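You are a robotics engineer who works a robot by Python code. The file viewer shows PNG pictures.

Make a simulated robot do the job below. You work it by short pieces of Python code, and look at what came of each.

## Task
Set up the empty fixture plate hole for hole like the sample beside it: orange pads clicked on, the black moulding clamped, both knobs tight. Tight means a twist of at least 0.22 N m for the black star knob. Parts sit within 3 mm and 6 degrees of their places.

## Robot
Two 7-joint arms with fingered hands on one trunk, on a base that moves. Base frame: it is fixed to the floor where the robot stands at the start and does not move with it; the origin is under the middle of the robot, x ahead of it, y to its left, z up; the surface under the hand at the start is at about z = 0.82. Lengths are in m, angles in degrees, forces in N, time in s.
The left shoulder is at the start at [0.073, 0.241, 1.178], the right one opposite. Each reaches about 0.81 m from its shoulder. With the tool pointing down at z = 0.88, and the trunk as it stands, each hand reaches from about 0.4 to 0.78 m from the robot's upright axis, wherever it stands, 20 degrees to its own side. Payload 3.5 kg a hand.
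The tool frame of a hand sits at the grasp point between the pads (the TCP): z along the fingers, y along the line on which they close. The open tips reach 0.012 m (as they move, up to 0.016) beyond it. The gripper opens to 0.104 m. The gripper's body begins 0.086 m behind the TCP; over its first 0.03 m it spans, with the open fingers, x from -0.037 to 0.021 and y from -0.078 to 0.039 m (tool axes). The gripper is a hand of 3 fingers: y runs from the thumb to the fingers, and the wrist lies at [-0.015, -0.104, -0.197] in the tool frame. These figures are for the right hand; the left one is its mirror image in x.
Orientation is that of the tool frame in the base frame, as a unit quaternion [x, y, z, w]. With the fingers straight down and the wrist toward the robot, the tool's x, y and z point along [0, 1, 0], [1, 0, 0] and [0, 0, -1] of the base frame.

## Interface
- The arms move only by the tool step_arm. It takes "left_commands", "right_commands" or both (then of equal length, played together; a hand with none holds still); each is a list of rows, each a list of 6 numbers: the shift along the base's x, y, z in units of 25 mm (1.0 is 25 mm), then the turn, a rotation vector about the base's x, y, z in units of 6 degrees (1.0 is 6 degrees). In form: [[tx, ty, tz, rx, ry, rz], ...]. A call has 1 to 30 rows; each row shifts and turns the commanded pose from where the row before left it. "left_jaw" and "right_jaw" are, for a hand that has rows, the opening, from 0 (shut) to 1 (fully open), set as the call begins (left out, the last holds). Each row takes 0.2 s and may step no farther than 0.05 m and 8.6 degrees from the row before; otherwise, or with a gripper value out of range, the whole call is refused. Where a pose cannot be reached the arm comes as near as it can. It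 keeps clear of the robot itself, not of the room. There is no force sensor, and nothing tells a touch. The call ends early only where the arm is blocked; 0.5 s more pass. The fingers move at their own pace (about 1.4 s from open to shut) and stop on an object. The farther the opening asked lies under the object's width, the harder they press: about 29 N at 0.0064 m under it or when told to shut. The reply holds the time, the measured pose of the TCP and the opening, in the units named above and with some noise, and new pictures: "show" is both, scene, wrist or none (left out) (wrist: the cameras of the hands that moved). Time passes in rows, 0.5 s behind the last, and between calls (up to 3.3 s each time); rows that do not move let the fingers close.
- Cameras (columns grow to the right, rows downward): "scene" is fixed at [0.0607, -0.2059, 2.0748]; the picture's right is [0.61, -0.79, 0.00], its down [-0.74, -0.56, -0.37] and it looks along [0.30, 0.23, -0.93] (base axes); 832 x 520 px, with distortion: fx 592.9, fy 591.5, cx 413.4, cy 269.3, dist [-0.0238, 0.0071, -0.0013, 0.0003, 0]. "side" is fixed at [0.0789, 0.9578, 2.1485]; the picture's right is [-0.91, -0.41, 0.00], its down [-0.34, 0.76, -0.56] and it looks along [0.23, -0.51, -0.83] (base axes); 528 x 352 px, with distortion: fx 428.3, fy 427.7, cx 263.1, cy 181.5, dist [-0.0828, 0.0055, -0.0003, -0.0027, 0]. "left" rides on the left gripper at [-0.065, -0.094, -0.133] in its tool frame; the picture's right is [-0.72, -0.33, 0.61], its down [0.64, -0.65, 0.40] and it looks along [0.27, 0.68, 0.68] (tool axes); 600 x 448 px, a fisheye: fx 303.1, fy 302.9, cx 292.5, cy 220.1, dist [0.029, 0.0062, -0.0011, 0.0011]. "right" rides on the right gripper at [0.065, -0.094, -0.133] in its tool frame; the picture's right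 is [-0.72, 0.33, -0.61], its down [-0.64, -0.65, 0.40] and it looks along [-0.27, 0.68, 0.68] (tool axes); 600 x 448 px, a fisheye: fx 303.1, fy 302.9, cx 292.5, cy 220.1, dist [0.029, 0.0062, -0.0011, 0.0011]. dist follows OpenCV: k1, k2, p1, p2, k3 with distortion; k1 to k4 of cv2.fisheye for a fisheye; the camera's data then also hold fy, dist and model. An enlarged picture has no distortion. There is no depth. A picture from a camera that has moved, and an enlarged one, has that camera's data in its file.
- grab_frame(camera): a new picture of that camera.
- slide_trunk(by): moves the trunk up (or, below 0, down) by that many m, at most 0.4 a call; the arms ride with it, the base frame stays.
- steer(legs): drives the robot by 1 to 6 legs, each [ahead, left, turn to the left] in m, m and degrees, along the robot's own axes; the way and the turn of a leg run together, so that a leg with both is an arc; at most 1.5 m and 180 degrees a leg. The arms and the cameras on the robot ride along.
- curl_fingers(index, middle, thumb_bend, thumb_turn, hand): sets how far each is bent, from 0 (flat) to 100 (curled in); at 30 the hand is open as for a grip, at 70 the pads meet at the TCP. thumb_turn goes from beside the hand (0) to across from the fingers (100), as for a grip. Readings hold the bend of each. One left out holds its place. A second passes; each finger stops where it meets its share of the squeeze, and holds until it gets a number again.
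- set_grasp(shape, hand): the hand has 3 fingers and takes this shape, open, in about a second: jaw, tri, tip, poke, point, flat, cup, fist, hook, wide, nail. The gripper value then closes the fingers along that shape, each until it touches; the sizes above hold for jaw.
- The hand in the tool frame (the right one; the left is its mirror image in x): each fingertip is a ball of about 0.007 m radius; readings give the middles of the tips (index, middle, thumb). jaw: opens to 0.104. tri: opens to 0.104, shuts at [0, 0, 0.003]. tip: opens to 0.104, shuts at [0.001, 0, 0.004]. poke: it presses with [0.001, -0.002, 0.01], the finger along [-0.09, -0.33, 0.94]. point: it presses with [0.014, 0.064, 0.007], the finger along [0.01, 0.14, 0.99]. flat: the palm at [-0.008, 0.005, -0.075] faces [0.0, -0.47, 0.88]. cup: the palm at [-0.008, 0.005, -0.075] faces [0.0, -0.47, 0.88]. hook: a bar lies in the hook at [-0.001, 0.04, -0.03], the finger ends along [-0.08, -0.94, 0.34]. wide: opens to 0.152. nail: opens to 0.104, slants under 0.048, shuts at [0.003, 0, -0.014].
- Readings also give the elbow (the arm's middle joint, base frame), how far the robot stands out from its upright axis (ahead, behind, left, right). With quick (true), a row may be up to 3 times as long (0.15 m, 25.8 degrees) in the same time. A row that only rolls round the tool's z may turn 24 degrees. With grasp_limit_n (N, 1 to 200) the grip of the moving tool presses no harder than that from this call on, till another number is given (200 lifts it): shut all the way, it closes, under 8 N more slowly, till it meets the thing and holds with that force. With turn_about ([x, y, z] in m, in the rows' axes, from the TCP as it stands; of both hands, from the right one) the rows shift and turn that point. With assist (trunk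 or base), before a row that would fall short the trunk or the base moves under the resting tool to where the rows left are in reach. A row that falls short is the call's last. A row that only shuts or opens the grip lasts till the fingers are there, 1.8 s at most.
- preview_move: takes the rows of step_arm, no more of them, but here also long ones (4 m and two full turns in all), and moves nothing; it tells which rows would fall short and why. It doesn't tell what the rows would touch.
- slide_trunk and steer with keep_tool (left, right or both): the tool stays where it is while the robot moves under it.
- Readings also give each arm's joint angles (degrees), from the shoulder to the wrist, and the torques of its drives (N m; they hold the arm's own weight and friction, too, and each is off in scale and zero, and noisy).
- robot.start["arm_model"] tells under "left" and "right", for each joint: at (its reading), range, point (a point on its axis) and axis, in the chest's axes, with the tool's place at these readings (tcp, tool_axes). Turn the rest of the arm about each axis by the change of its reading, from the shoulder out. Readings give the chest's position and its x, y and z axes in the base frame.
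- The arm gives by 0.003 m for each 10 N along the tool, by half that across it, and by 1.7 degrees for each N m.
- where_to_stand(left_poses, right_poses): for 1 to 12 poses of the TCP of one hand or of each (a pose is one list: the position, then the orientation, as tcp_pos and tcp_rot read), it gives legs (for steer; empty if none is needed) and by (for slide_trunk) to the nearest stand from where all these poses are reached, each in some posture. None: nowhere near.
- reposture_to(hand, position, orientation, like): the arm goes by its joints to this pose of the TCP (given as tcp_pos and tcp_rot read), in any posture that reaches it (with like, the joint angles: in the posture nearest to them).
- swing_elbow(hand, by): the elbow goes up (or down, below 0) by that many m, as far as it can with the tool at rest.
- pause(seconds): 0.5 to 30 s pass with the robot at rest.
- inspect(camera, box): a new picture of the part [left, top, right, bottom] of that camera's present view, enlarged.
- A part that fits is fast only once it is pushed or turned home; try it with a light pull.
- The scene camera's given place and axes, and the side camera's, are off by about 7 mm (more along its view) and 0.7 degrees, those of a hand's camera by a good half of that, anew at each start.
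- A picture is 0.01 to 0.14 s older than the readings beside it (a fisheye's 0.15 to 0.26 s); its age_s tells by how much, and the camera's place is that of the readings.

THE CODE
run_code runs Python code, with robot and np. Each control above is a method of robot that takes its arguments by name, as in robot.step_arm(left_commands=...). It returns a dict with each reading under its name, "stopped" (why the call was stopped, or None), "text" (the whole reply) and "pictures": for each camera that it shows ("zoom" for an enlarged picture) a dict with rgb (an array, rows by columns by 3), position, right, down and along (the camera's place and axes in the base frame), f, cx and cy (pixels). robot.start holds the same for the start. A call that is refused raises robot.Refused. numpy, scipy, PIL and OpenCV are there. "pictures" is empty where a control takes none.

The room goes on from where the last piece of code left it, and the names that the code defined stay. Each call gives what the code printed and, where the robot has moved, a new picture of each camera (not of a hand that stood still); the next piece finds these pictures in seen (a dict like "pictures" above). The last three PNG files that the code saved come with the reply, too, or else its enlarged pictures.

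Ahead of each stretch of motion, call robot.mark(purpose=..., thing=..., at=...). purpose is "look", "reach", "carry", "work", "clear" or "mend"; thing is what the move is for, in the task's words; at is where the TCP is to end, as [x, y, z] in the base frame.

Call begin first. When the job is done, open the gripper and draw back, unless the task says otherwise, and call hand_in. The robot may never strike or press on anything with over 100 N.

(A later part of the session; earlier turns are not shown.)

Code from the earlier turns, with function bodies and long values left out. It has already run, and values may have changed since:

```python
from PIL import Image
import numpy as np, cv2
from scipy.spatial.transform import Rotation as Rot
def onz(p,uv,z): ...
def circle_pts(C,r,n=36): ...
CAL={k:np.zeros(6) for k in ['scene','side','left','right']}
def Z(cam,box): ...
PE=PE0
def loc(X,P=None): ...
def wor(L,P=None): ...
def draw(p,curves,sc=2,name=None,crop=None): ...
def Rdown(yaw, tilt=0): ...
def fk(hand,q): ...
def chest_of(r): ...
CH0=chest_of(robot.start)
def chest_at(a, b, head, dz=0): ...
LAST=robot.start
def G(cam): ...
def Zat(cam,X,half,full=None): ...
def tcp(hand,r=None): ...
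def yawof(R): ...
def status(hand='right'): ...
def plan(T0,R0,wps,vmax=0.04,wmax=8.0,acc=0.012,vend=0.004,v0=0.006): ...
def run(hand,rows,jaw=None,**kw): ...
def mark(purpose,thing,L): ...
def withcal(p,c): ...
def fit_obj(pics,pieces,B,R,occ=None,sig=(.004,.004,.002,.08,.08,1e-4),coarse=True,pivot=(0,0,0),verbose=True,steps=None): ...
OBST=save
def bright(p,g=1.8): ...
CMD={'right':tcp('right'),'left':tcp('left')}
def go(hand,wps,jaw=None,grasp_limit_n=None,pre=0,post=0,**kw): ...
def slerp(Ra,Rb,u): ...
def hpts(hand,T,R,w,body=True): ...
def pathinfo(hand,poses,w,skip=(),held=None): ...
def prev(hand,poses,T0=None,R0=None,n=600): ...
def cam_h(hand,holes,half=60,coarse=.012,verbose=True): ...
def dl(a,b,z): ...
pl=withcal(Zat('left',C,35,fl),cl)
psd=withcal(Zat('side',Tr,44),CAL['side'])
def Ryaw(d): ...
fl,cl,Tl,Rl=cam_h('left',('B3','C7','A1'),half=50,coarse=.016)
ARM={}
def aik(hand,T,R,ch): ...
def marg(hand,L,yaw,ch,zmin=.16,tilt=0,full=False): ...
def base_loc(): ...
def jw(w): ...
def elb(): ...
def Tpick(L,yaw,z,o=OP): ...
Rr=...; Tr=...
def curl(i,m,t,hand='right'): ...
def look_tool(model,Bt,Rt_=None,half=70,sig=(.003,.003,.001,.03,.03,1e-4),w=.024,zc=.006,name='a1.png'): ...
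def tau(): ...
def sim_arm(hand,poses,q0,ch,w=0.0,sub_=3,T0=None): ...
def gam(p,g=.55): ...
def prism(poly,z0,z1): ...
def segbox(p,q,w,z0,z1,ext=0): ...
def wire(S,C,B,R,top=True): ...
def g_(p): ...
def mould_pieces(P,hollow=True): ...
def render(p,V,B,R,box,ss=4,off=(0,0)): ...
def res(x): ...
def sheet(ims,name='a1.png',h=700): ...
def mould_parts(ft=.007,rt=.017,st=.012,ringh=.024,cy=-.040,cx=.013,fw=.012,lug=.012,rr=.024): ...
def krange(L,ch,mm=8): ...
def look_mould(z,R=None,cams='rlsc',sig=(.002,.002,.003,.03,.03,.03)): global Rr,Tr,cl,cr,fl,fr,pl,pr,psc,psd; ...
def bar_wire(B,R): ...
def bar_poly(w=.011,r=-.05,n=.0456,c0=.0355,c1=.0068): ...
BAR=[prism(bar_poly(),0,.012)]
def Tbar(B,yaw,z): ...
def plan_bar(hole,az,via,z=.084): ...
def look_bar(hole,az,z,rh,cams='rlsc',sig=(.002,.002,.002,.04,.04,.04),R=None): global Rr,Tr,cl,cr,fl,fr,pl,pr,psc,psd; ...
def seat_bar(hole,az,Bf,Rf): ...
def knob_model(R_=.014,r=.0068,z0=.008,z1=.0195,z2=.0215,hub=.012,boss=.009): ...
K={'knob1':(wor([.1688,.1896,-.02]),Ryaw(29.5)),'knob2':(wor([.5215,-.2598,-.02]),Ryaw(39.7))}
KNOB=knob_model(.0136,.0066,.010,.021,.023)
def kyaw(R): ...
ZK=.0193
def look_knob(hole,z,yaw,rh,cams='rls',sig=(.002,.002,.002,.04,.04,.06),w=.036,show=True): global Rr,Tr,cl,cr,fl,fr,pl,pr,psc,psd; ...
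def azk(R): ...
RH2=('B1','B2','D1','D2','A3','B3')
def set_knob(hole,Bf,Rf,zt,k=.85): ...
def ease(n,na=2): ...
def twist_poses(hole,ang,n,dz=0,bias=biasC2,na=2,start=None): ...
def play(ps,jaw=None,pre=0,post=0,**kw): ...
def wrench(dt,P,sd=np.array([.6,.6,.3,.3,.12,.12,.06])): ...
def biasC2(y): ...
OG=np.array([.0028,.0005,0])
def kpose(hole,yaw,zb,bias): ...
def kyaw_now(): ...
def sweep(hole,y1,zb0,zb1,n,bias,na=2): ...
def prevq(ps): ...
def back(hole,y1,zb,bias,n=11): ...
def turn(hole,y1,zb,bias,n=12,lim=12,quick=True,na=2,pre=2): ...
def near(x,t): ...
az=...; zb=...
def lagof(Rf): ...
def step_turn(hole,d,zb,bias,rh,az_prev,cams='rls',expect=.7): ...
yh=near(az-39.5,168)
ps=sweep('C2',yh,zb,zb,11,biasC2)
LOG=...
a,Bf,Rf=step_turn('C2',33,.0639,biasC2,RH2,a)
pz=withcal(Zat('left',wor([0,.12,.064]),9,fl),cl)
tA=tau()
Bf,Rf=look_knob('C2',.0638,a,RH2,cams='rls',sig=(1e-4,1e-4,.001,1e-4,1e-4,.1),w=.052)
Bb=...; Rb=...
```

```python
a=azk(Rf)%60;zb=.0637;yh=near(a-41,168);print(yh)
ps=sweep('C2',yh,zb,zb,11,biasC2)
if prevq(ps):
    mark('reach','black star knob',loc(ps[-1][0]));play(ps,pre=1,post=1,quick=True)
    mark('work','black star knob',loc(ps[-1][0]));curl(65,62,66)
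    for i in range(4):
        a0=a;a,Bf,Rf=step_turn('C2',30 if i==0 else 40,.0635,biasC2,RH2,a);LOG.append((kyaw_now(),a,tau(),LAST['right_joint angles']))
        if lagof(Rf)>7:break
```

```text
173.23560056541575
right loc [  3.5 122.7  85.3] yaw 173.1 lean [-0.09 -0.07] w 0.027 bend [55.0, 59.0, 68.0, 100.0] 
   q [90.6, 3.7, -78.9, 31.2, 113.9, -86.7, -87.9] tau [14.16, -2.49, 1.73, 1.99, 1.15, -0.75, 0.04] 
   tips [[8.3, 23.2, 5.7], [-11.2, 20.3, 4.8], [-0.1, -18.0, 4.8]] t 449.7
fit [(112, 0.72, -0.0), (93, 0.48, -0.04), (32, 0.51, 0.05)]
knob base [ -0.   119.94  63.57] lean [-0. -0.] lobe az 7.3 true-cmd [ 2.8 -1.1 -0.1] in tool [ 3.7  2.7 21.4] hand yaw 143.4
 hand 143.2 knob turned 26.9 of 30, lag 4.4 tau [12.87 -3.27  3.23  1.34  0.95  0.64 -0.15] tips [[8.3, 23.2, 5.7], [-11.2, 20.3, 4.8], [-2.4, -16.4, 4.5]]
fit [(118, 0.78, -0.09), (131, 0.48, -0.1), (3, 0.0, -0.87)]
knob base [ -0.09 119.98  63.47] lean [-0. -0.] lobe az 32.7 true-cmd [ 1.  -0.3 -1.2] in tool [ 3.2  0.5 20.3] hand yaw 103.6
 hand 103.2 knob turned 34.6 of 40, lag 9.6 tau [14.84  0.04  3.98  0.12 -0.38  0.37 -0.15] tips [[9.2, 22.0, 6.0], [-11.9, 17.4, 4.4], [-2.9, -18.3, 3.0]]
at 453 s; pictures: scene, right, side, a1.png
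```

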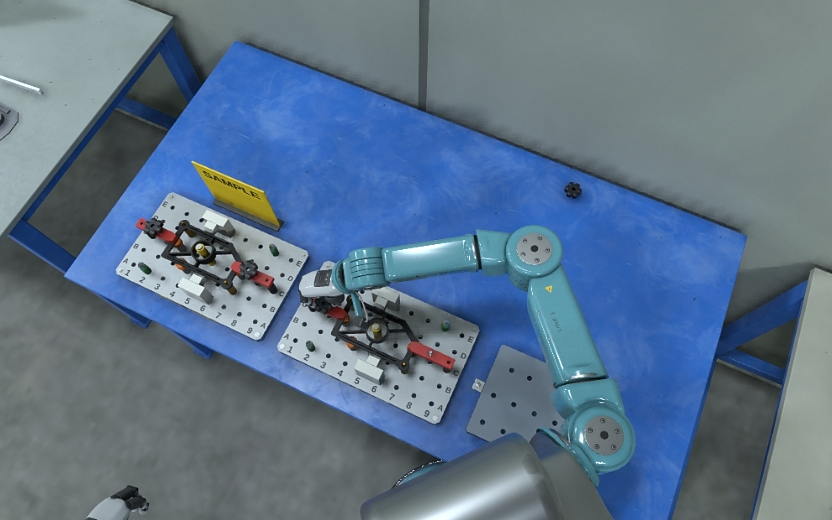

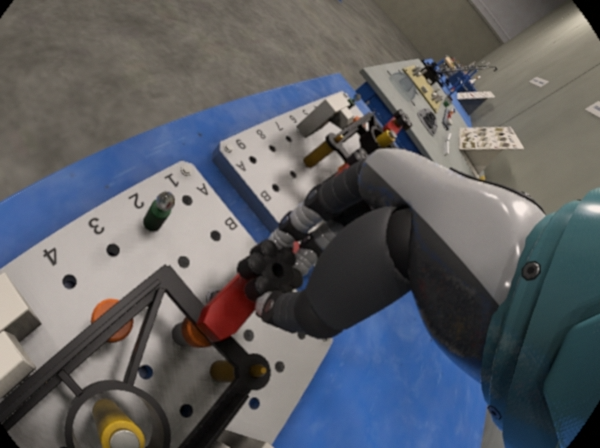

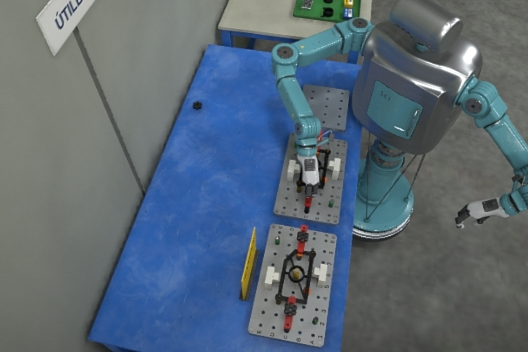

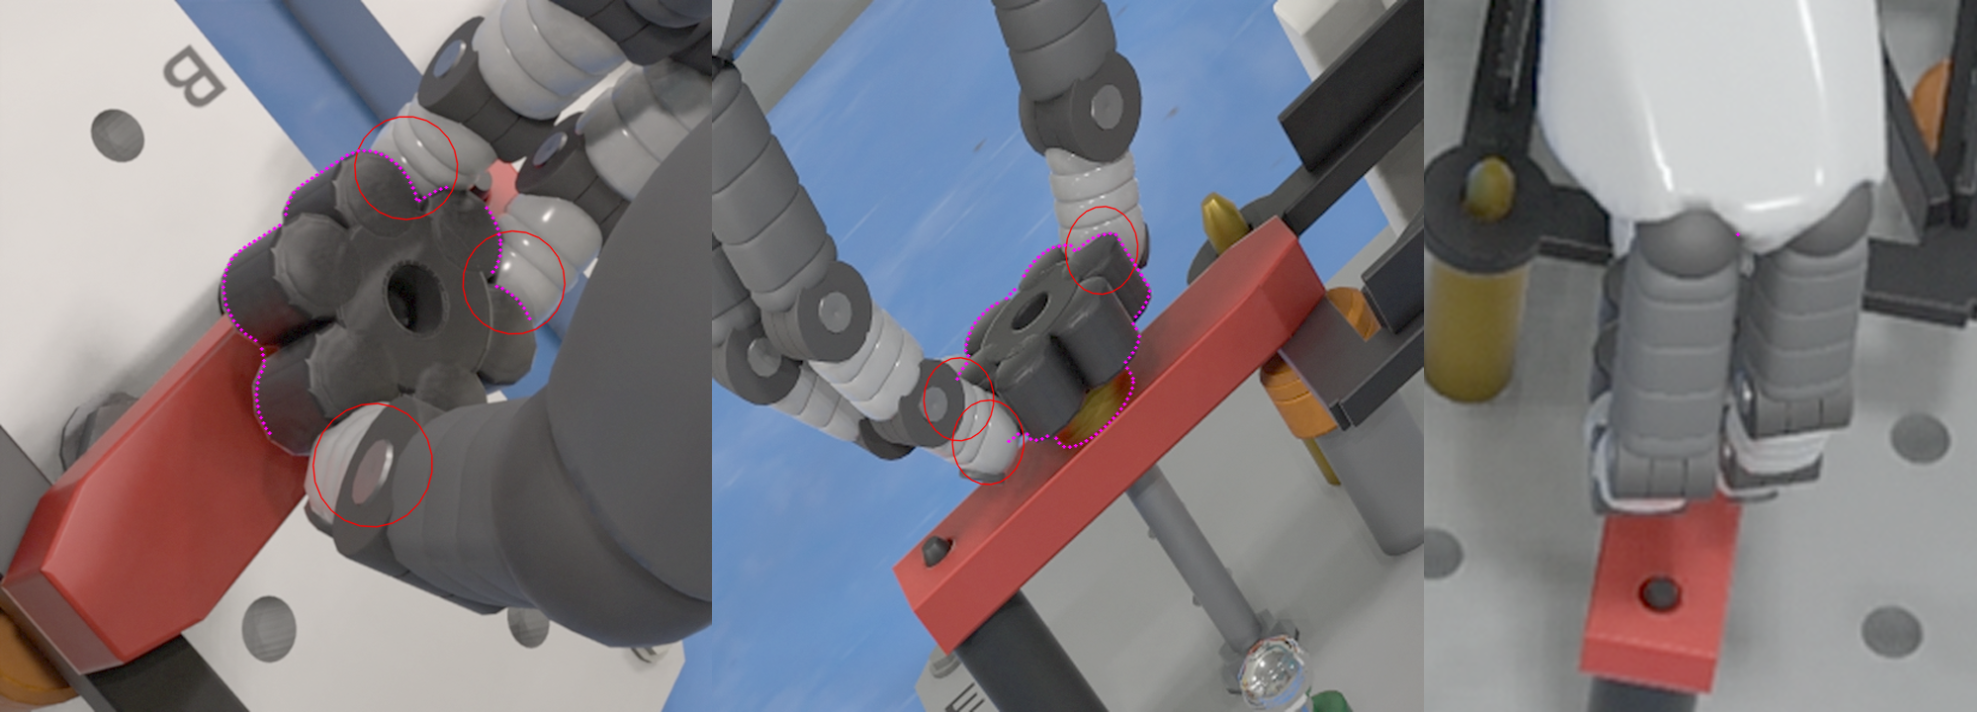

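```python
FD=[([72,34.3,-48.6,100.9,57,-83.4,21.1],[14.06,0.09,3.72,2.32,-0.08,0.42,-0.1]),([72,34.3,-48.6,100.9,57,-83.4,21.1],[13.43,0.56,3.59,1.97,-0.11,0.49,-0.15]),
([61.7,34.8,-52,100.6,49.3,-73.2,20.1],[13.15,0.94,3.55,2.98,-0.16,0.49,-0.11]),([57.2,40.5,-46.6,73,50.3,-56.4,11.4],[13.42,3.54,3.09,2.91,0.05,0.41,-0.1]),
([52.1,29.9,-60.8,130.6,19.3,-110.4,74.5],[9.02,-0.07,3.17,3.05,-0.54,0.18,-0.18]),([42.3,110.3,-92.3,88.6,48.2,-24.8,106.2],[0.17,12.83,1.48,-1.66,-0.09,-0.12,-0.19]),
([68.9,13.8,-49.8,65.6,75.7,-77,-45.8],[14.84,-1.13,2.6,3.42,0.65,0.25,-0.09]),([73.1,38.5,-38.1,42.1,31.4,-64.8,32.6],[13.95,4.01,1.6,3.31,-0.22,0.3,-0.1]),
([43.4,70.2,-29.5,79.3,49,-64.6,41.4],[9.3,10.1,3.45,1.44,-0.23,0.32,-0.21]),([47.4,59.1,-30.9,53.9,44.9,-53,32.7],[9.54,9.89,2.97,2.46,-0.12,0.46,-0.19]),
([105.9,10.8,-114.4,124.1,71.3,-102,162.2],[12.02,-0.53,2.78,0.87,-0.21,-0.57,-0.21]),([100.4,33.1,-114.9,43.1,71.1,-67,83.5],[15.91,-1.55,2.06,-0.8,-0.65,0.1,-0.09]),
([111.7,55.9,-123.7,77,63.3,-68.2,95],[11.92,-4.01,3.22,-0.53,-0.54,-0.08,-0.2]),([94.7,43.6,-119.5,47.7,69.2,-55.9,87.5],[13.66,-0.95,1.58,-1.25,-0.53,0.11,-0.1]),
([119.2,78.6,-117.5,120.6,53,-71.8,79.5],[8.19,-5.11,4.06,0.37,-0.49,0.08,-0.2]),([109,35.8,-112.8,72.6,66.1,-63.5,76.5],[16.05,-1.82,3.34,-0.72,-0.59,0.15,-0.12]),
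([109.9,39.1,-111.8,122.8,54.8,-60,80.5],[12.37,-1.2,3.83,0.37,-0.46,0.1,-0.14]),([95,52.8,-115.9,61.9,68.8,-82.2,124.2],[12.53,0.3,2.46,-0.36,-0.61,-0.35,-0.11]),
([100.5,-2.4,-100.5,65.4,65,-101.7,122.4],[15.56,-0.24,2.63,0.24,-0.56,-0.4,-0.13]),([93.7,105.4,-119.8,130.1,28.8,-74.7,114],[1.26,-0.47,2.8,1.68,-0.55,-0.24,-0.16]),
([95.4,56.5,-93.3,116.8,118.7,-66.9,-64.9],[9.84,-1.28,3.97,0.93,0.82,0.13,-0.16]),([90.8,11.3,-108.4,41.6,73.2,-40.6,44.5],[16.52,-0.91,1.82,-0.33,-0.2,0.39,-0.09]),
([92.7,11.5,-83.5,47.1,117.6,-78.5,-74.6],[17.28,-1.03,3.2,0.66,0.9,-0.07,-0.17]),([95.7,-5.8,-96.7,57.3,63.7,-107.4,135.4],[14.97,-0.63,2.67,0.55,-0.48,-0.39,-0.16]),
([91,9.5,-82.1,42.6,116.2,-79.7,-78.3],[16.44,-1.92,2.65,0.86,0.87,-0.07,-0.19])]
UP=CH0[1].T@np.array([0,0,1.])
def greg(q):
    t,R,pts,axs=fk('right',np.array(q,float));V=[pts[3]-pts[1],pts[5]-pts[3],R[:,0]*.1,R[:,1]*.1];X=[]
    for j in range(7):
        use=[0,1,2,3] if j<2 else [0,1,2,3] if j==2 else [1,2,3] if j==3 else [2,3] if j<6 else []
        X.append([1]+[np.cross(V[k],UP)@axs[j] for k in use])
    return X
XG=[greg(q) for q,t_ in FD];GC=[];SDT=[]
for j in range(7):
    A=np.array([x[j] for x in XG]);y=np.array([t_[j] for q,t_ in FD]);c_=np.linalg.lstsq(A,y,rcond=None)[0];GC.append(c_);SDT.append(np.sqrt(((A@c_-y)**2).sum()/(len(y)-len(c_))))
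print(np.round(SDT,3))
def grav(q): return np.array([np.dot(x,c_) for x,c_ in zip(greg(q),GC)])
def twist(t_=None,q=None,P=None,pm=.15,show=True):
    q=np.array(LAST['right_joint angles'] if q is None else q);t_=tau() if t_ is None else t_
    t,Rr_,pts,axs=fk('right',q);Pc=t+Rr_@[.003,.001,.004];J=np.c_[np.cross(axs,Pc-pts),axs];cR=CH0[1];J=np.c_[J[:,:3]@cR.T,J[:,3:]@cR.T]
    sd=np.array(SDT);A=np.r_[J/sd[:,None],np.diag(1/np.array([20,20,20,pm,pm,2.]))];w=np.linalg.lstsq(A,np.r_[(t_-grav(q))/sd,np.zeros(6)],rcond=None)[0];C_=np.linalg.inv(A.T@A)
    if show:print('  F(robot axes)',w[:3].round(1),'Mxy',w[3:5].round(2),'clockwise twist %.2f +- %.2f'%(-w[5],np.sqrt(C_[5,5])))
    return -w[5]
for y,a_,t_,q in LOG: print(round(y),round(a_),end='');twist(t_,q)
```

```text
[0.516 0.473 0.25  0.23  0.051 0.051 0.043]
143 5  F(robot axes) [-0.7  4.  -3.7] Mxy [0.03 0.  ] clockwise twist 0.08 +- 0.09
113 -24  F(robot axes) [ 2.6  5.2 -4.4] Mxy [0.09 0.17] clockwise twist -0.12 +- 0.09
83 -54  F(robot axes) [ 3.5  4.4 -4.1] Mxy [-0.03 -0.08] clockwise twist 0.03 +- 0.08
53 -84  F(robot axes) [ 4.   1.8 -3.9] Mxy [-0.   -0.19] clockwise twist -0.05 +- 0.09
23 -114  F(robot axes) [ 2.8 -0.9 -0.4] Mxy [ 0.05 -0.06] clockwise twist -0.07 +- 0.09
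-10 -146  F(robot axes) [ 3.  -3.7 -2.1] Mxy [-0.1  -0.11] clockwise twist 0.01 +- 0.09
143 7  F(robot axes) [ 1.2  4.3 -4.9] Mxy [0.16 0.14] clockwise twist -0.08 +- 0.09
103 -27  F(robot axes) [ 1.4 -0.5 -1. ] Mxy [ 0.01 -0.1 ] clockwise twist 0.09 +- 0.09
at 453 s; pictures: none, as the robot has not moved
```

```python
a0=a;a,Bf,Rf=step_turn('C2',20,.0634,biasC2,RH2,a,expect=.5);LOG.append((kyaw_now(),a,tau(),LAST['right_joint angles']));twist();print(LAST['right_bend'])
```

```text
fit [(116, 0.74, -0.09), (116, 0.51, -0.03), (19, 0.47, -0.02)]
knob base [ -0.01 119.94  63.49] lean [-0. -0.] lobe az 15.6 true-cmd [ 1.  -0.2 -1.1] in tool [ 2.9  0.2 20.3] hand yaw 83.7
 hand 83.2 knob turned 17.1 of 20, lag 12.4 tau [14.72  0.62  4.57 -0.76 -0.99  0.1   0.12] tips [[9.2, 22.0, 6.0], [-11.9, 17.4, 4.4], [-3.9, -18.4, 1.8]]
  F(robot axes) [ 3.3 -0.3 -0.4] Mxy [ 0.02 -0.1 ] clockwise twist 0.37 +- 0.08
[57.0, 61.0, 61.0, 100.0]
at 455 s; pictures: scene, right, side, a1.png
```

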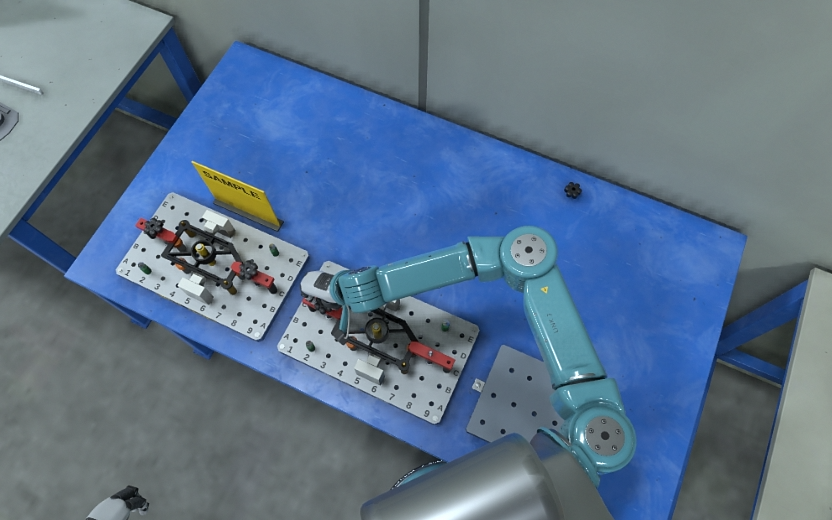

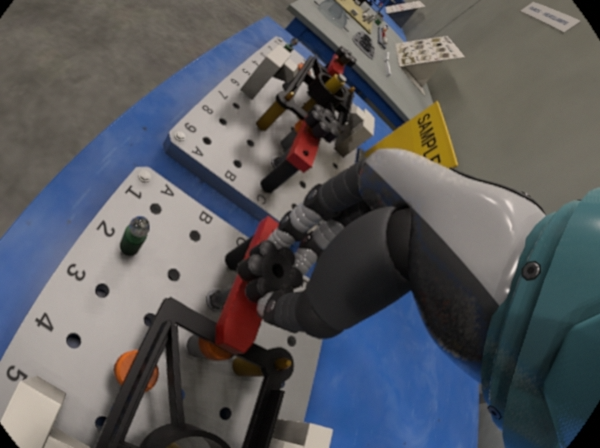

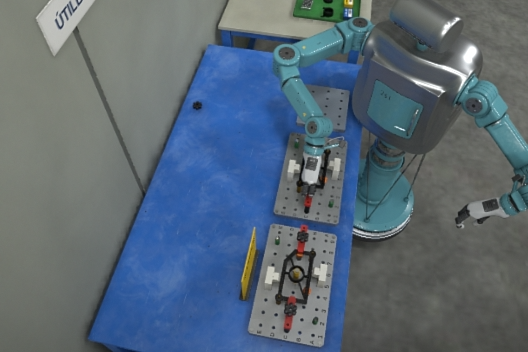

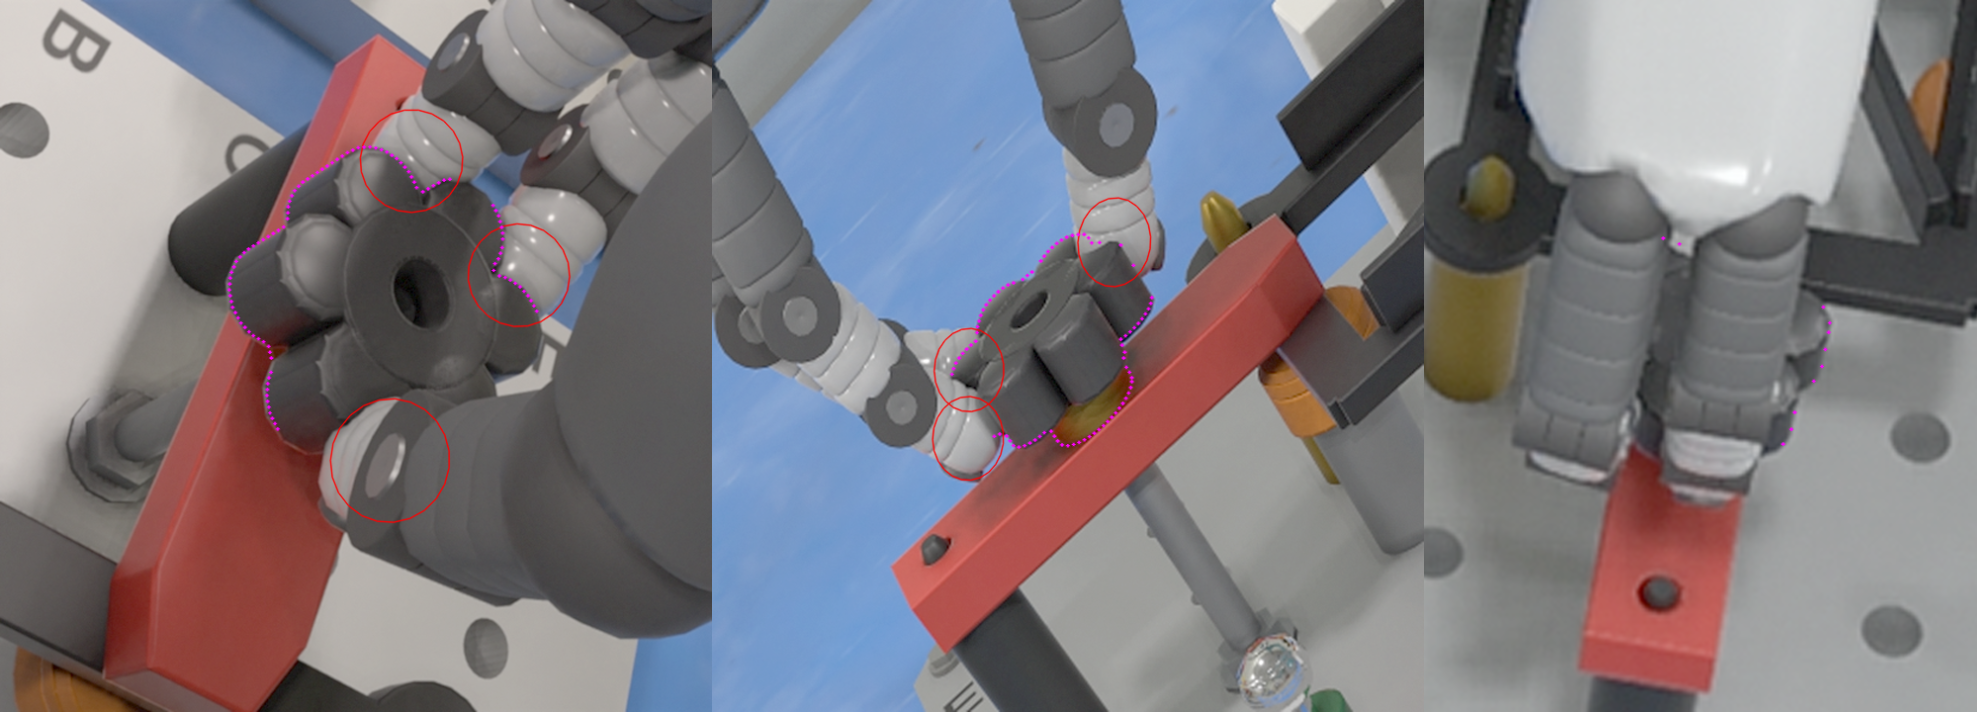

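```python
a0=a;a,Bf,Rf=step_turn('C2',22,.0634,biasC2,RH2,a,expect=.6);LOG.append((kyaw_now(),a,tau(),LAST['right_joint angles']));twist();print(LAST['right_bend'])
```

```text
fit [(117, 0.79, -0.06), (113, 0.64, -0.05), (31, 0.65, -0.1)]
knob base [ -0.06 119.92  63.46] lean [-0. -0.] lobe az 1.6 true-cmd [ 0.5  0.9 -1.1] in tool [ 1.9 -0.5 20.3] hand yaw 62.2
 hand 61.2 knob turned 14.0 of 22, lag 19.9 tau [15.18  0.88  3.54 -0.86 -0.86 -0.94  0.15] tips [[9.4, 21.0, 6.0], [-11.2, 17.2, 5.3], [-6.7, -18.0, 2.8]]
  F(robot axes) [ 0.5 -3.   0.7] Mxy [-0.07 -0.05] clockwise twist 0.54 +- 0.08
[57.0, 61.0, 61.0, 100.0]
at 456 s; pictures: scene, right, side, a1.png
```

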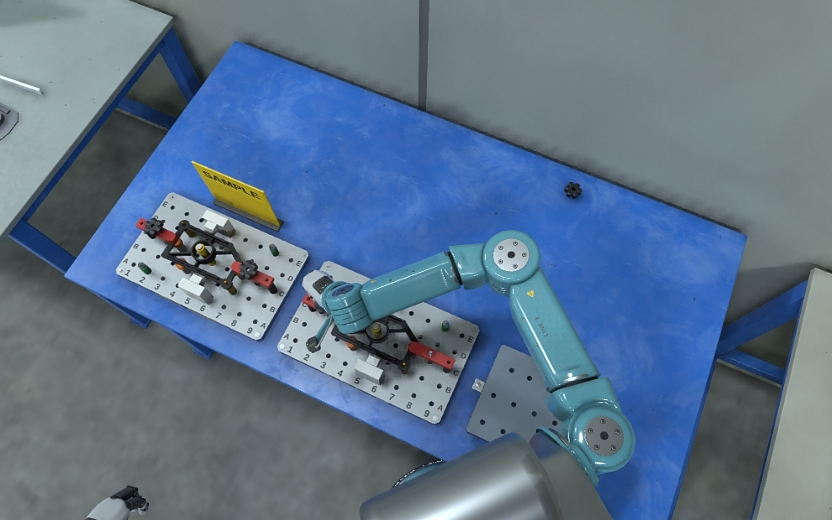

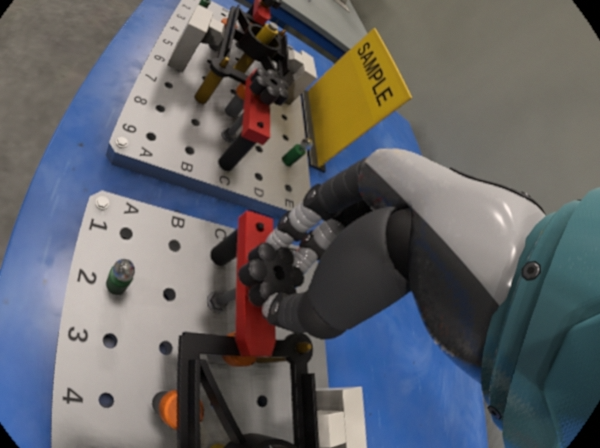

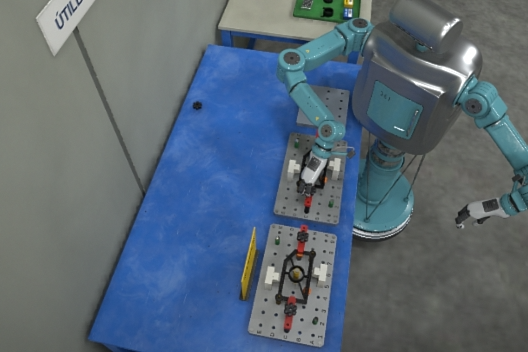

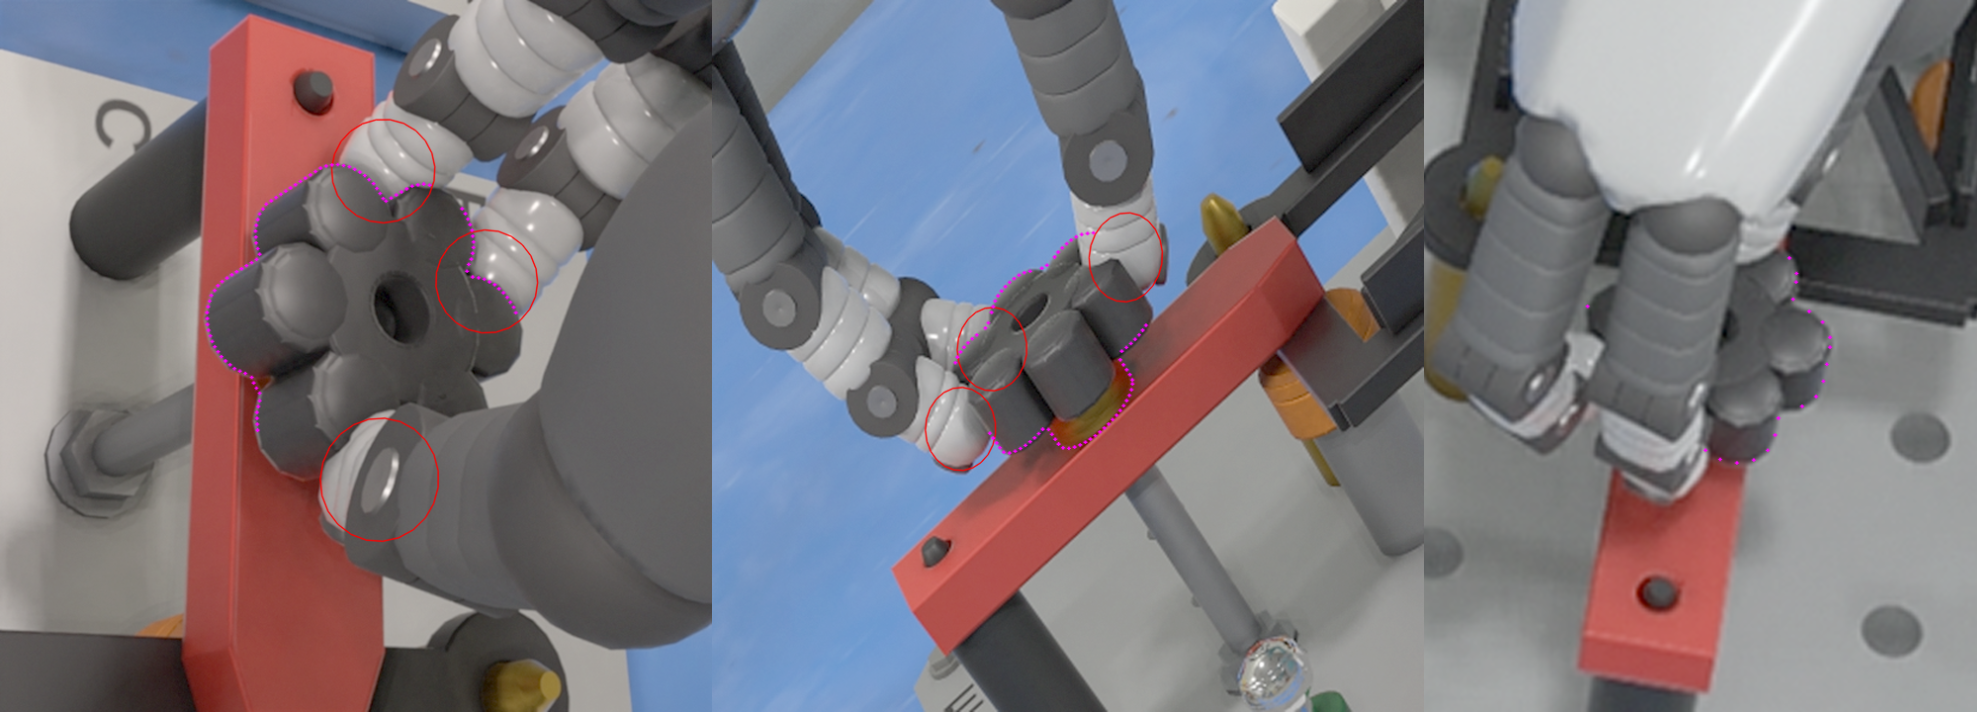

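```python
OBST['knobL']=[('cyl',0,.12,.0202,.087)]
fl=G('left');p=withcal(Z('left',[440,0,600,160]),cl)
cvs=[(circle_pts(np.r_[wor([-.32,b,0])[:2],0.0],.24),col) for b,col in((-.357,(0,255,0)),(-.45,(255,0,255)))]
for a_ in(-.17,-.1,0):cvs.append((np.array([np.r_[wor([a_,b,0])[:2],0] for b in(-.5,-.6,-.7,-.8)]),(255,255,0)))
for b in(-.6,-.7):cvs.append((np.array([np.r_[wor([a_,b,0])[:2],0] for a_ in(-.2,-.1,0,.1)]),(255,0,0)))
draw(bright(p,1.5),cvs,1.6,'a1.png')
def kposes(hole,y0,y1,n,zb=.066): return [kpose(hole,y0+(y1-y0)*u,zb,lambda y:np.zeros(3)) for u in np.linspace(0,1,n)]
for b in(-.40,-.43,-.45):
    ch=chest_at(-.32,b,60)
    for y0,y1 in((240,0),(230,50),(180,0)):
        Q,m,E,D=aik('right',*kposes('C8',y0,y1,2)[0],ch);i=np.where(E[:,2]-PE[2]>.2)[0];i=i[m[i].argmax()]
        o=sim_arm('right',kposes('C8',y0,y1,17),Q[i],ch,.1);print(b,y0,y1,'margin',[int(x[2]) for x in o],'elbow z',int(min(x[1][2] for x in o)*1000))
    print('  knob2 pick',[(y,int(marg('right',(522,-260,0),y,ch))) for y in(0,60)])
```

```text
-0.4 240 0 margin [23, 27, 33, 37, 41, 34, 28, 21, 15, 9, 5, 3, 3, 5, 0, -5, -6] elbow z 277
-0.4 230 50 margin [28, 32, 36, 37, 38, 38, 33, 28, 16, -6, -27, -43, -53, -55, -43, -31, -35] elbow z 50
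-0.4 180 0 margin [41, 36, 31, 26, 21, 16, 12, 8, 5, 3, 3, 3, 5, 0, -3, -5, -4] elbow z 267
  knob2 pick [(0, 48), (60, -1)]
-0.43 240 0 margin [21, 25, 31, 36, 40, 41, 34, 27, 21, 15, 11, 9, 10, 11, 2, -2, -4] elbow z 283
-0.43 230 50 margin [26, 30, 35, 36, 37, 38, 37, 35, 19, -4, -27, -43, -52, -54, -43, -32, -34] elbow z 58
-0.43 180 0 margin [47, 43, 38, 27, 8, -14, -33, -46, -52, -48, -35, -29, -40, -49, -55, -59, -66] elbow z 58
  knob2 pick [(0, 41), (60, -1)]
-0.45 240 0 margin [21, 26, 32, 34, 34, 33, 30, 14, -25, -49, -60, -59, -44, -39, -49, -57, -68] elbow z 66
-0.45 230 50 margin [24, 29, 34, 35, 37, 37, 36, 34, 22, -1, -28, -44, -53, -54, -44, -33, -34] elbow z 63
-0.45 180 0 margin [46, 48, 43, 28, 9, -12, -32, -45, -51, -47, -35, -31, -39, -48, -53, -60, -68] elbow z 64
  knob2 pick [(0, 35), (60, -1)]
at 456 s; pictures: a1.png
```

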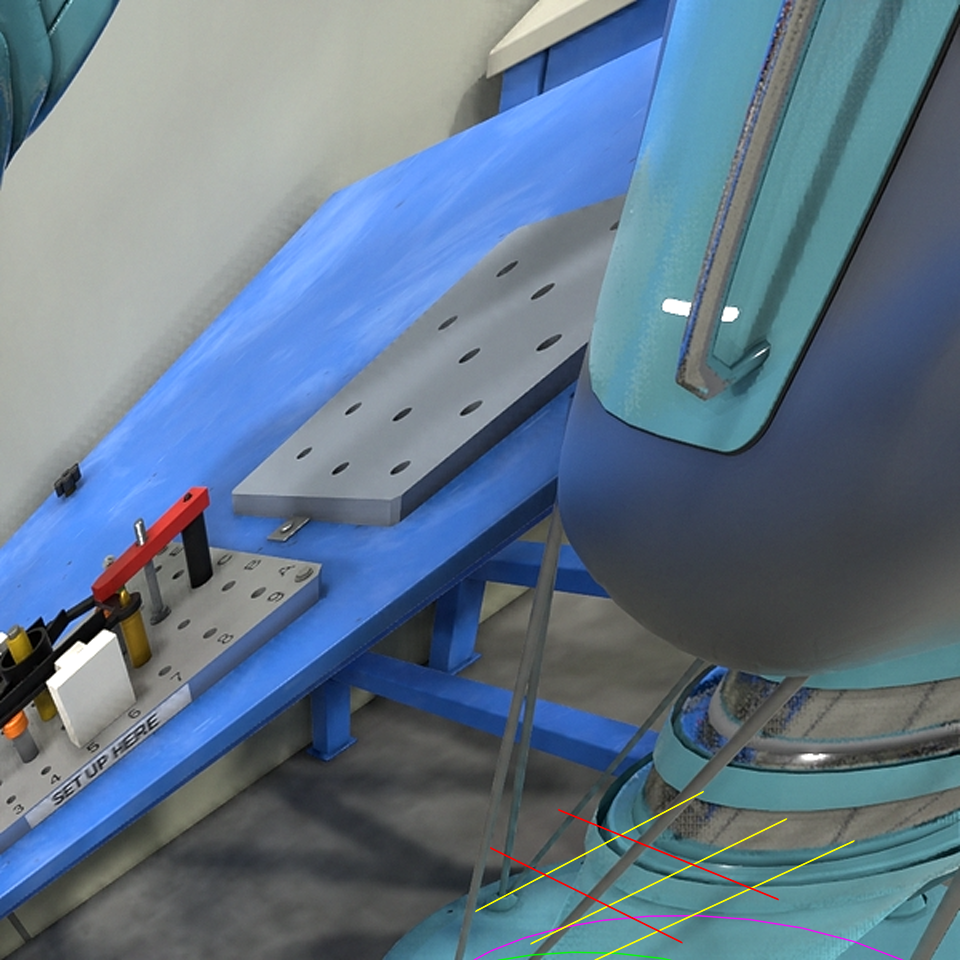

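```python
print('leg foot',loc(onz(p,np.array([[335/1.6,755/1.6]]),0.0))*1000)
for b,hd in((-.357,60),(-.43,60),(-.44,50)):
    ch=chest_at(-.32,b,hd);print(b,hd)
    for y in range(0,281,20):
        Q,m,E,D=aik('right',*kpose('C8',y,.066,lambda y:np.zeros(3)),ch);ok=(m>2)&(Q[:,5]<0)&(Q[:,0]>0)
        if not ok.any():print('  ',y,'none',int(D*1000));continue
        z=(E[ok,2]-PE[2])*1000;i=np.where(ok)[0][m[ok].argmax()];print('  ',y,'D',int(D*1000),'elbow z %d..%d'%(z.min(),z.max()),'best m %d at z %d'%(m[i],(E[i,2]-PE[2])*1000),Q[i].round(0))
```

```text
leg foot [[ 525.0406 -628.8322 -840.1925]]
-0.357 60
   0 D 287 elbow z 353..402 best m 3 at z 370 [ 107.   24. -111.  132.   77. -109.  168.]
   20 D 252 elbow z 342..534 best m 3 at z 526 [ 141.    3. -142.  140.   74.  -64.  167.]
   40 none 224
   60 none 210
   80 none 214
   100 none 235
   120 D 267 elbow z 64..422 best m 7 at z 406 [ 129.   59. -139.  137.   69.  -29.   24.]
   140 D 303 elbow z 80..421 best m 15 at z 390 [ 122.   59. -130.  129.  103.  -32.  -25.]
   160 D 338 elbow z 104..429 best m 23 at z 369 [ 113.   57. -118.  120.  120.  -46.  -55.]
   180 D 370 elbow z 137..444 best m 31 at z 361 [ 108.   51. -113.  113.  127.  -59.  -76.]
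   200 D 394 elbow z 171..455 best m 37 at z 337 [ 100.   46. -102.  106.  126.  -75.  -88.]
   220 D 411 elbow z 217..454 best m 33 at z 356 [ 105.   38. -109.  102.  129.  -82. -105.]
   240 D 418 elbow z 248..463 best m 29 at z 385 [ 111.   30. -118.  100.  132.  -85. -122.]
   260 D 416 elbow z 294..475 best m 25 at z 403 [ 115.   23. -122.  100.  129.  -89. -136.]
   280 D 404 elbow z 314..483 best m 22 at z 410 [ 116.   19. -122.  103.  123.  -92. -148.]
-0.43 60
   0 D 358 elbow z 345..519 best m 14 at z 391 [ 111.   16. -114.  115.   78. -101.  158.]
   20 D 323 elbow z 321..526 best m 19 at z 445 [ 123.   15. -126.  124.   72.  -84.  148.]
   40 D 295 elbow z 247..514 best m 13 at z 457 [ 126.   20. -131.  131.   60.  -74.  136.]
   60 D 280 elbow z 58..494 best m 9 at z 456 [ 128.   27. -134.  134.   48.  -63.  120.]
   80 D 281 elbow z 56..480 best m 10 at z 439 [ 127.   37. -135.  134.   43.  -51.   97.]
   100 D 299 elbow z 62..460 best m 14 at z 417 [ 124.   45. -132.  130.   51.  -37.   65.]
   120 D 329 elbow z 74..448 best m 21 at z 390 [ 117.   50. -124.  123.   78.  -31.   18.]
   140 D 364 elbow z 91..443 best m 30 at z 358 [ 107.   50. -111.  114.  105.  -40.  -26.]
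   160 D 401 elbow z 121..444 best m 39 at z 340 [ 101.   46. -103.  104.  119.  -53.  -55.]
   180 D 434 elbow z 155..430 best m 43 at z 306 [ 91.  41. -90.  95. 119. -72. -72.]
   200 D 460 elbow z 188..425 best m 34 at z 337 [ 100.   33. -102.   87.  129.  -79.  -94.]
   220 D 479 elbow z 238..428 best m 29 at z 361 [ 105.   25. -112.   81.  135.  -86. -113.]
   240 D 488 elbow z 275..439 best m 24 at z 382 [ 110.   17. -120.   78.  137.  -91. -131.]
   260 D 487 elbow z 311..441 best m 20 at z 395 [ 112.   11. -124.   78.  134.  -94. -146.]
   280 D 476 elbow z 339..444 best m 14 at z 393 [ 112.    9. -121.   82.  124.  -99. -157.]
-0.44 50
   0 D 408 elbow z 321..503 best m 22 at z 416 [ 116.    1. -118.  102.   83.  -91.  149.]
   20 D 373 elbow z 285..523 best m 28 at z 419 [ 117.    6. -118.  112.   71.  -86.  137.]
   40 D 346 elbow z 76..523 best m 25 at z 420 [ 117.   13. -119.  119.   60.  -77.  123.]
   60 D 331 elbow z 71..519 best m 21 at z 433 [ 121.   18. -124.  122.   52.  -62.  109.]
   80 D 333 elbow z 72..500 best m 22 at z 415 [ 118.   27. -123.  122.   50.  -49.   85.]
   100 D 351 elbow z 78..481 best m 26 at z 391 [ 113.   33. -118.  117.   61.  -38.   51.]
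   120 D 380 elbow z 89..476 best m 34 at z 363 [ 106.   35. -110.  110.   87.  -36.    6.]
   140 D 416 elbow z 108..446 best m 43 at z 333 [  99.   34. -100.  100.  107.  -47.  -33.]
   160 D 452 elbow z 137..420 best m 49 at z 302 [ 91.  29. -90.  89. 114. -64. -57.]
   180 D 485 elbow z 176..411 best m 39 at z 309 [ 93.  22. -92.  78. 122. -76. -79.]
   200 D 513 elbow z 215..399 best m 29 at z 331 [  98.   14. -101.   68.  131.  -85. -101.]
   220 D 531 elbow z 264..394 best m 22 at z 360 [ 105.    4. -116.   60.  142.  -91. -124.]
   240 D 540 elbow z 306..396 best m 17 at z 376 [ 109.   -5. -127.   55.  145.  -97. -143.]
   260 D 539 elbow z 330..403 best m 14 at z 378 [ 110.   -9. -127.   56.  138. -101. -158.]
   280 D 528 elbow z 345..383 best m 5 at z 361 [ 105.   -7. -115.   61.  118. -108. -166.]
at 456 s; pictures: none, as the robot has not moved
```

```python
def sim2(poses,q0,ch,hand='right',lim=4.0,sub_=4,start=None):
    q=np.array(q0,float);out=[];cp,cR=ch;rg=ARM[hand]['rg']
    t,Rr_,_,_=fk(hand,q);Tp=cR@t+cp;Rp=Rot.from_matrix(cR@Rr_)
    for T,R in poses:
        for s in range(1,sub_+1):
            Tc=cR.T@(Tp+(T-Tp)*s/sub_-cp);Rc=cR.T@slerp(Rp,R,s/sub_).as_matrix()
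            for k in range(3):
                t,Rr_,pts,axs=fk(hand,q);e=np.r_[Tc-t,0.3*Rot.from_matrix(Rc@Rr_.T).as_rotvec()];J=np.r_[np.cross(axs,t-pts).T,0.3*axs.T]
                Ji=J.T@np.linalg.inv(J@J.T+1e-6*np.eye(6));q=q+np.degrees(Ji@e);n=np.linalg.svd(J)[2][-1]
                v=np.clip(q-(rg[:,1]-lim),0,None)+np.clip(q-(rg[:,0]+lim),None,0)
                if np.abs(v).max()>0: m=v!=0;q=q-n*np.clip((n[m]@v[m])/(n[m]@n[m]+.01),-6,6)
        Tp,Rp=T,R;t,Rr_,pts,axs=fk(hand,q);out.append((q.copy(),loc(pts[3]@cR.T+cp),np.minimum(q-rg[:,0],rg[:,1]-q).min()))
    return out
def rep(o,tag=''): print(tag,'elbow z',[int(x[1][2]*1000) for x in o[::2]],'min margin',int(min(x[2] for x in o)),'qend',o[-1][0].round(0))
ch=chest_of(LAST)
rep(sim2(plan(wor([.2795,.0706,.1151]),Rdown(30),[(wor([.06,.012,.133]),Rdown(72),.04),(wor([0,0,.133]),Rdown(76.6),.012),(wor([0,0,.091]),Rdown(76.6),0)]),[109,35.8,-112.8,72.6,66.1,-63.5,76.5],ch),'moulding, real 374 [110 39 -112 123 55 -60 80]')
rep(sim2(kposes('C2',173,-10,17,.064),[90.9,4.1,-80.5,32.0,115.4,-85.7,-87.7],ch),'C2 sweep, real [94 -6 -94 57 60 -109 129]')
rep(sim2(plan(wor([.2839,-.3728,-.0075]),Rdown(-10),[(wor([.284,-.373,.033]),Rdown(-10),.025),(wor([.24,-.17,.12]),Rdown(85),.08),(wor([0,-.123,.124]),Rdown(177),.015),(wor([0,-.123,.099]),Rdown(177),0)]),[93.7,105.5,-119.7,130.2,28.8,-74.7,113.9],ch),'bar2, real 320 [95 56 -93 117 119 -67 -65]')
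T0,R0=CMD['right'];Tg2,Rg2=wor([.519,-.262,0]),Rdown(0)
pa=plan(T0,R0,[(T0+[0,0,.04],R0,.02),(wor([.25,-.02,.12]),Rdown(35),.1),(Tg2+[0,0,.055],Rg2,.03),(Tg2,Rg2,0)],vmax=.046);o=sim2(pa,LAST['right_joint angles'],ch);rep(o,'to knob2');qk=o[-1][0]
for b,hd in((-.357,30),(-.38,40),(-.40,45)):
    Tm,Rm_=wor([.33,-.2,.11]),Rdown(70);o=sim2(plan(Tg2,Rg2,[(Tg2+[0,0,.04],Rg2,.02),(Tm,Rm_,0)]),qk,ch);q=o[-1][0]
    for u in np.linspace(0,1,8)[1:]:
        c2=chest_at(-.32,-.357+(b+.357)*u,60+(hd-60)*u);q=sim2([(Tm,Rm_)],q,c2)[-1][0]
    for yh,yl in((240,0),(230,50)):
        Te,Re=kposes('C8',yh,yl,2)[0]
        o=sim2(plan(Tm,Rm_,[(wor([.12,-.15,.125]),Rdown(165),.06),(Te+[0,0,.035],Re,.015),(Te,Re,0)]),q,c2);rep(o,'%s %s carry'%(b,hd));qq=o[-1][0]
        for k in range(2):
            o=sim2(kposes('C8',yh,yl,17),qq,c2);rep(o,'   %d>%d'%(yh,yl));o=sim2(kposes('C8',yl,yh,17),o[-1][0],c2);qq=o[-1][0]
```

```text
moulding, real 374 [110 39 -112 123 55 -60 80] elbow z [370, 379, 386, 393, 391, 374] min margin 18 qend [ 111.   38. -113.  125.   50.  -63.   84.]
C2 sweep, real [94 -6 -94 57 60 -109 129] elbow z [294, 288, 301, 320, 323, 322, 318, 311, 304] min margin 4 qend [  94.   -6.  -93.   57.   59. -110.  129.]
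bar2, real 320 [95 56 -93 117 119 -67 -65] elbow z [323, 326, 328, 329, 330, 330, 330, 330, 330, 330, 329, 329, 327, 320] min margin 7 qend [ 95.  57. -92. 117. 118. -67. -65.]
to knob2 elbow z [331, 346, 345, 343, 339, 333, 328, 324, 313, 302] min margin 38 qend [  88.   71. -105.   61.   62.  -47.   69.]
-0.357 30 carry elbow z [331, 326, 320, 316, 314, 314, 314, 316, 317, 319, 331, 345, 328] min margin 3 qend [  98.  -15. -102.   54.  120. -109. -140.]
   240>0 elbow z [328, 324, 326, 343, 404, 429, 407, 397, 379] min margin 6 qend [ 108.   -7. -108.  105.   72.  -99.  143.]
   240>0 elbow z [329, 325, 327, 345, 407, 429, 407, 397, 379] min margin 6 qend [ 108.   -7. -108.  105.   72.  -99.  143.]
-0.357 30 carry elbow z [331, 326, 320, 316, 314, 314, 314, 315, 316, 318, 323, 317] min margin 3 qend [  94.  -12.  -95.   54.  116. -109. -130.]
   230>50 elbow z [312, 306, 303, 305, 318, 347, 353, 339, 330] min margin 6 qend [  98.   12. -101.  121.   46.  -82.   95.]
   230>50 elbow z [314, 309, 307, 310, 325, 359, 367, 352, 343] min margin 6 qend [ 101.   12. -103.  121.   48.  -80.   97.]
-0.38 40 carry elbow z [336, 332, 327, 323, 320, 318, 318, 318, 318, 320, 322, 331, 315] min margin 3 qend [  95.   -3.  -96.   63.  116. -109. -131.]
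   240>0 elbow z [315, 308, 307, 318, 351, 344, 330, 315, 331] min margin 3 qend [  98.    3. -100.  108.   65. -111.  144.]
   240>0 elbow z [328, 324, 327, 345, 404, 397, 381, 369, 350] min margin 7 qend [ 102.    2. -104.  108.   69. -107.  146.]
-0.38 40 carry elbow z [336, 332, 327, 323, 320, 318, 318, 318, 318, 319, 321, 308] min margin 5 qend [  92.   -0.  -91.   64.  116. -107. -122.]
   230>50 elbow z [304, 298, 294, 296, 307, 323, 317, 304, 294] min margin 7 qend [ 90.  21. -94. 125.  43. -92.  95.]
   230>50 elbow z [307, 302, 299, 302, 315, 333, 327, 315, 305] min margin 8 qend [ 93.  20. -96. 125.  44. -90.  97.]
-0.4 45 carry elbow z [337, 334, 330, 326, 323, 321, 320, 320, 320, 321, 323, 327, 311] min margin 3 qend [  94.    1.  -94.   63.  116. -109. -129.]
   240>0 elbow z [311, 305, 303, 313, 339, 331, 317, 302, 333] min margin 3 qend [  99.    6. -101.  108.   67. -111.  146.]
   240>0 elbow z [329, 326, 330, 349, 409, 396, 382, 370, 351] min margin 7 qend [ 102.    5. -104.  108.   70. -107.  147.]
-0.4 45 carry elbow z [337, 334, 330, 326, 323, 321, 320, 320, 319, 320, 322, 309] min margin 6 qend [  92.    4.  -91.   65.  117. -106. -120.]
   230>50 elbow z [305, 299, 297, 300, 312, 327, 319, 308, 298] min margin 8 qend [ 91.  24. -95. 125.  43. -93.  97.]
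   230>50 elbow z [308, 303, 301, 305, 319, 337, 329, 318, 308] min margin 9 qend [ 93.  23. -97. 125.  44. -91.  99.]
at 456 s; pictures: none, as the robot has not moved
```

```python
BIAS=dl(.001,0,-.0012)
T0,R0=CMD['right'];yk=near(kyaw(K['knob2'][1])-40,0);Rg=Rdown(yk);Tg=Tpick(loc(K['knob2'][0]),yk,-.02+ZK,o=OG)
w1=[(T0+[0,0,.022],R0,.012),(T0+dl(.02,-.008,.042),R0,0)];k1=dict(vend=.02)
w2=[(wor([.25,-.04,.115]),Rdown(35),.1),(Tg+[0,0,.055],Rg,.03),(Tg,Rg,0,.015)];k2=dict(v0=.02,vmax=.046,wmax=8.4)
p1_=plan(T0,R0,w1,**k1);p2_=plan(*p1_[-1],w2,**k2);pathinfo('right',[(T0,R0)]+p1_,.054);pathinfo('right',p2_,.05);rep(sim2(p1_+p2_,LAST['right_joint angles'],chest_of(LAST)))
if prev('right',p1_+p2_):
    mark('clear','black star knob',loc(w1[-1][0]));go('right',w1,jaw=jw(.054),pre=4,**k1)
    mark('reach','black star knob',loc(Tg));go('right',w2,jaw=jw(.050),grasp_limit_n=14,post=2,**k2);status('right');print(elb())
    T,R=tcp('right');bk,Bf,Rf=look_tool(KNOB,R.inv().apply(K['knob2'][0]-T),K['knob2'][1],half=70,sig=(.003,.003,.001,1e-4,1e-4,.05),w=.05,zc=.014);print(kyaw(Rf))
    fl,cl,_,_=cam_h('left',('B3','D4','A8'),half=50,coarse=.016);Cc=wor([0,.12,.075])
    pp=[withcal(Zat('left',Cc,17,fl),cl),withcal(Zat('side',Cc,44),CAL['side']),withcal(Zat('scene',Cc,69),CAL['scene'])]
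    BkL,RkL,_=fit_obj(pp,KNOB,wor([0,.12,.0635]),Ryaw(1.6),None,sig=(.0003,.0003,.001,1e-4,1e-4,.2));print('left knob after release',loc(BkL)*1000,azk(RkL))
```

```text
parts [5, 6, 18, 33] knobL
env [68, 70, 77, 89] sparts:8
parts [42, 51, 48, 57, 82, 116, 153, 181, 204, 223, 244, 270, 300, 330, 343, 340, 335, 332] knobL
env [103, 112, 110, 109, 116, 123, 118, 112, 105, 97, 90, 82, 70, 39, 22, 20, 18, 8] table:36
 elbow z [329, 346, 346, 344, 340, 335, 330, 326, 321, 311, 302] min margin 36 qend [  88.   71. -105.   60.   62.  -47.   69.]
every row is in reach
right loc [ 522.8 -263.4    0.6] yaw 0.3 lean [0.09 0.07] w 0.0494 bend [51.0, 51.0, 51.0, 100.0] 
   q [86.7, 70.9, -103.3, 59.7, 61.8, -46.2, 68.6] tau [9.61, 2.57, 2.67, -0.22, -0.44, 0.15, -0.12] 
   tips [[6.0, 31.6, 3.4], [-10.5, 31.8, 3.9], [0.5, -32.7, 3.6]] t 462.8
[ 218. -448.  300.]
fit [(158, 0.94, -0.01)]
in tool [ 4.2 -0.9 18.8] lean [-0.  0.] at [ 520.4 -258.1  -19.2]
39.980216738728046
left holes 16 rms mm 0.053 dcal [-0.86  0.06  0.48] [-0.09  0.15  0.06]
fit [(147, 0.59, -0.04), (74, 0.78, -0.03), (138, 0.86, -0.07)]
left knob after release [ -0.0984 119.9024  63.4987] 2.6580750933239794
at 463 s; pictures: scene, right, side, a1.png
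```

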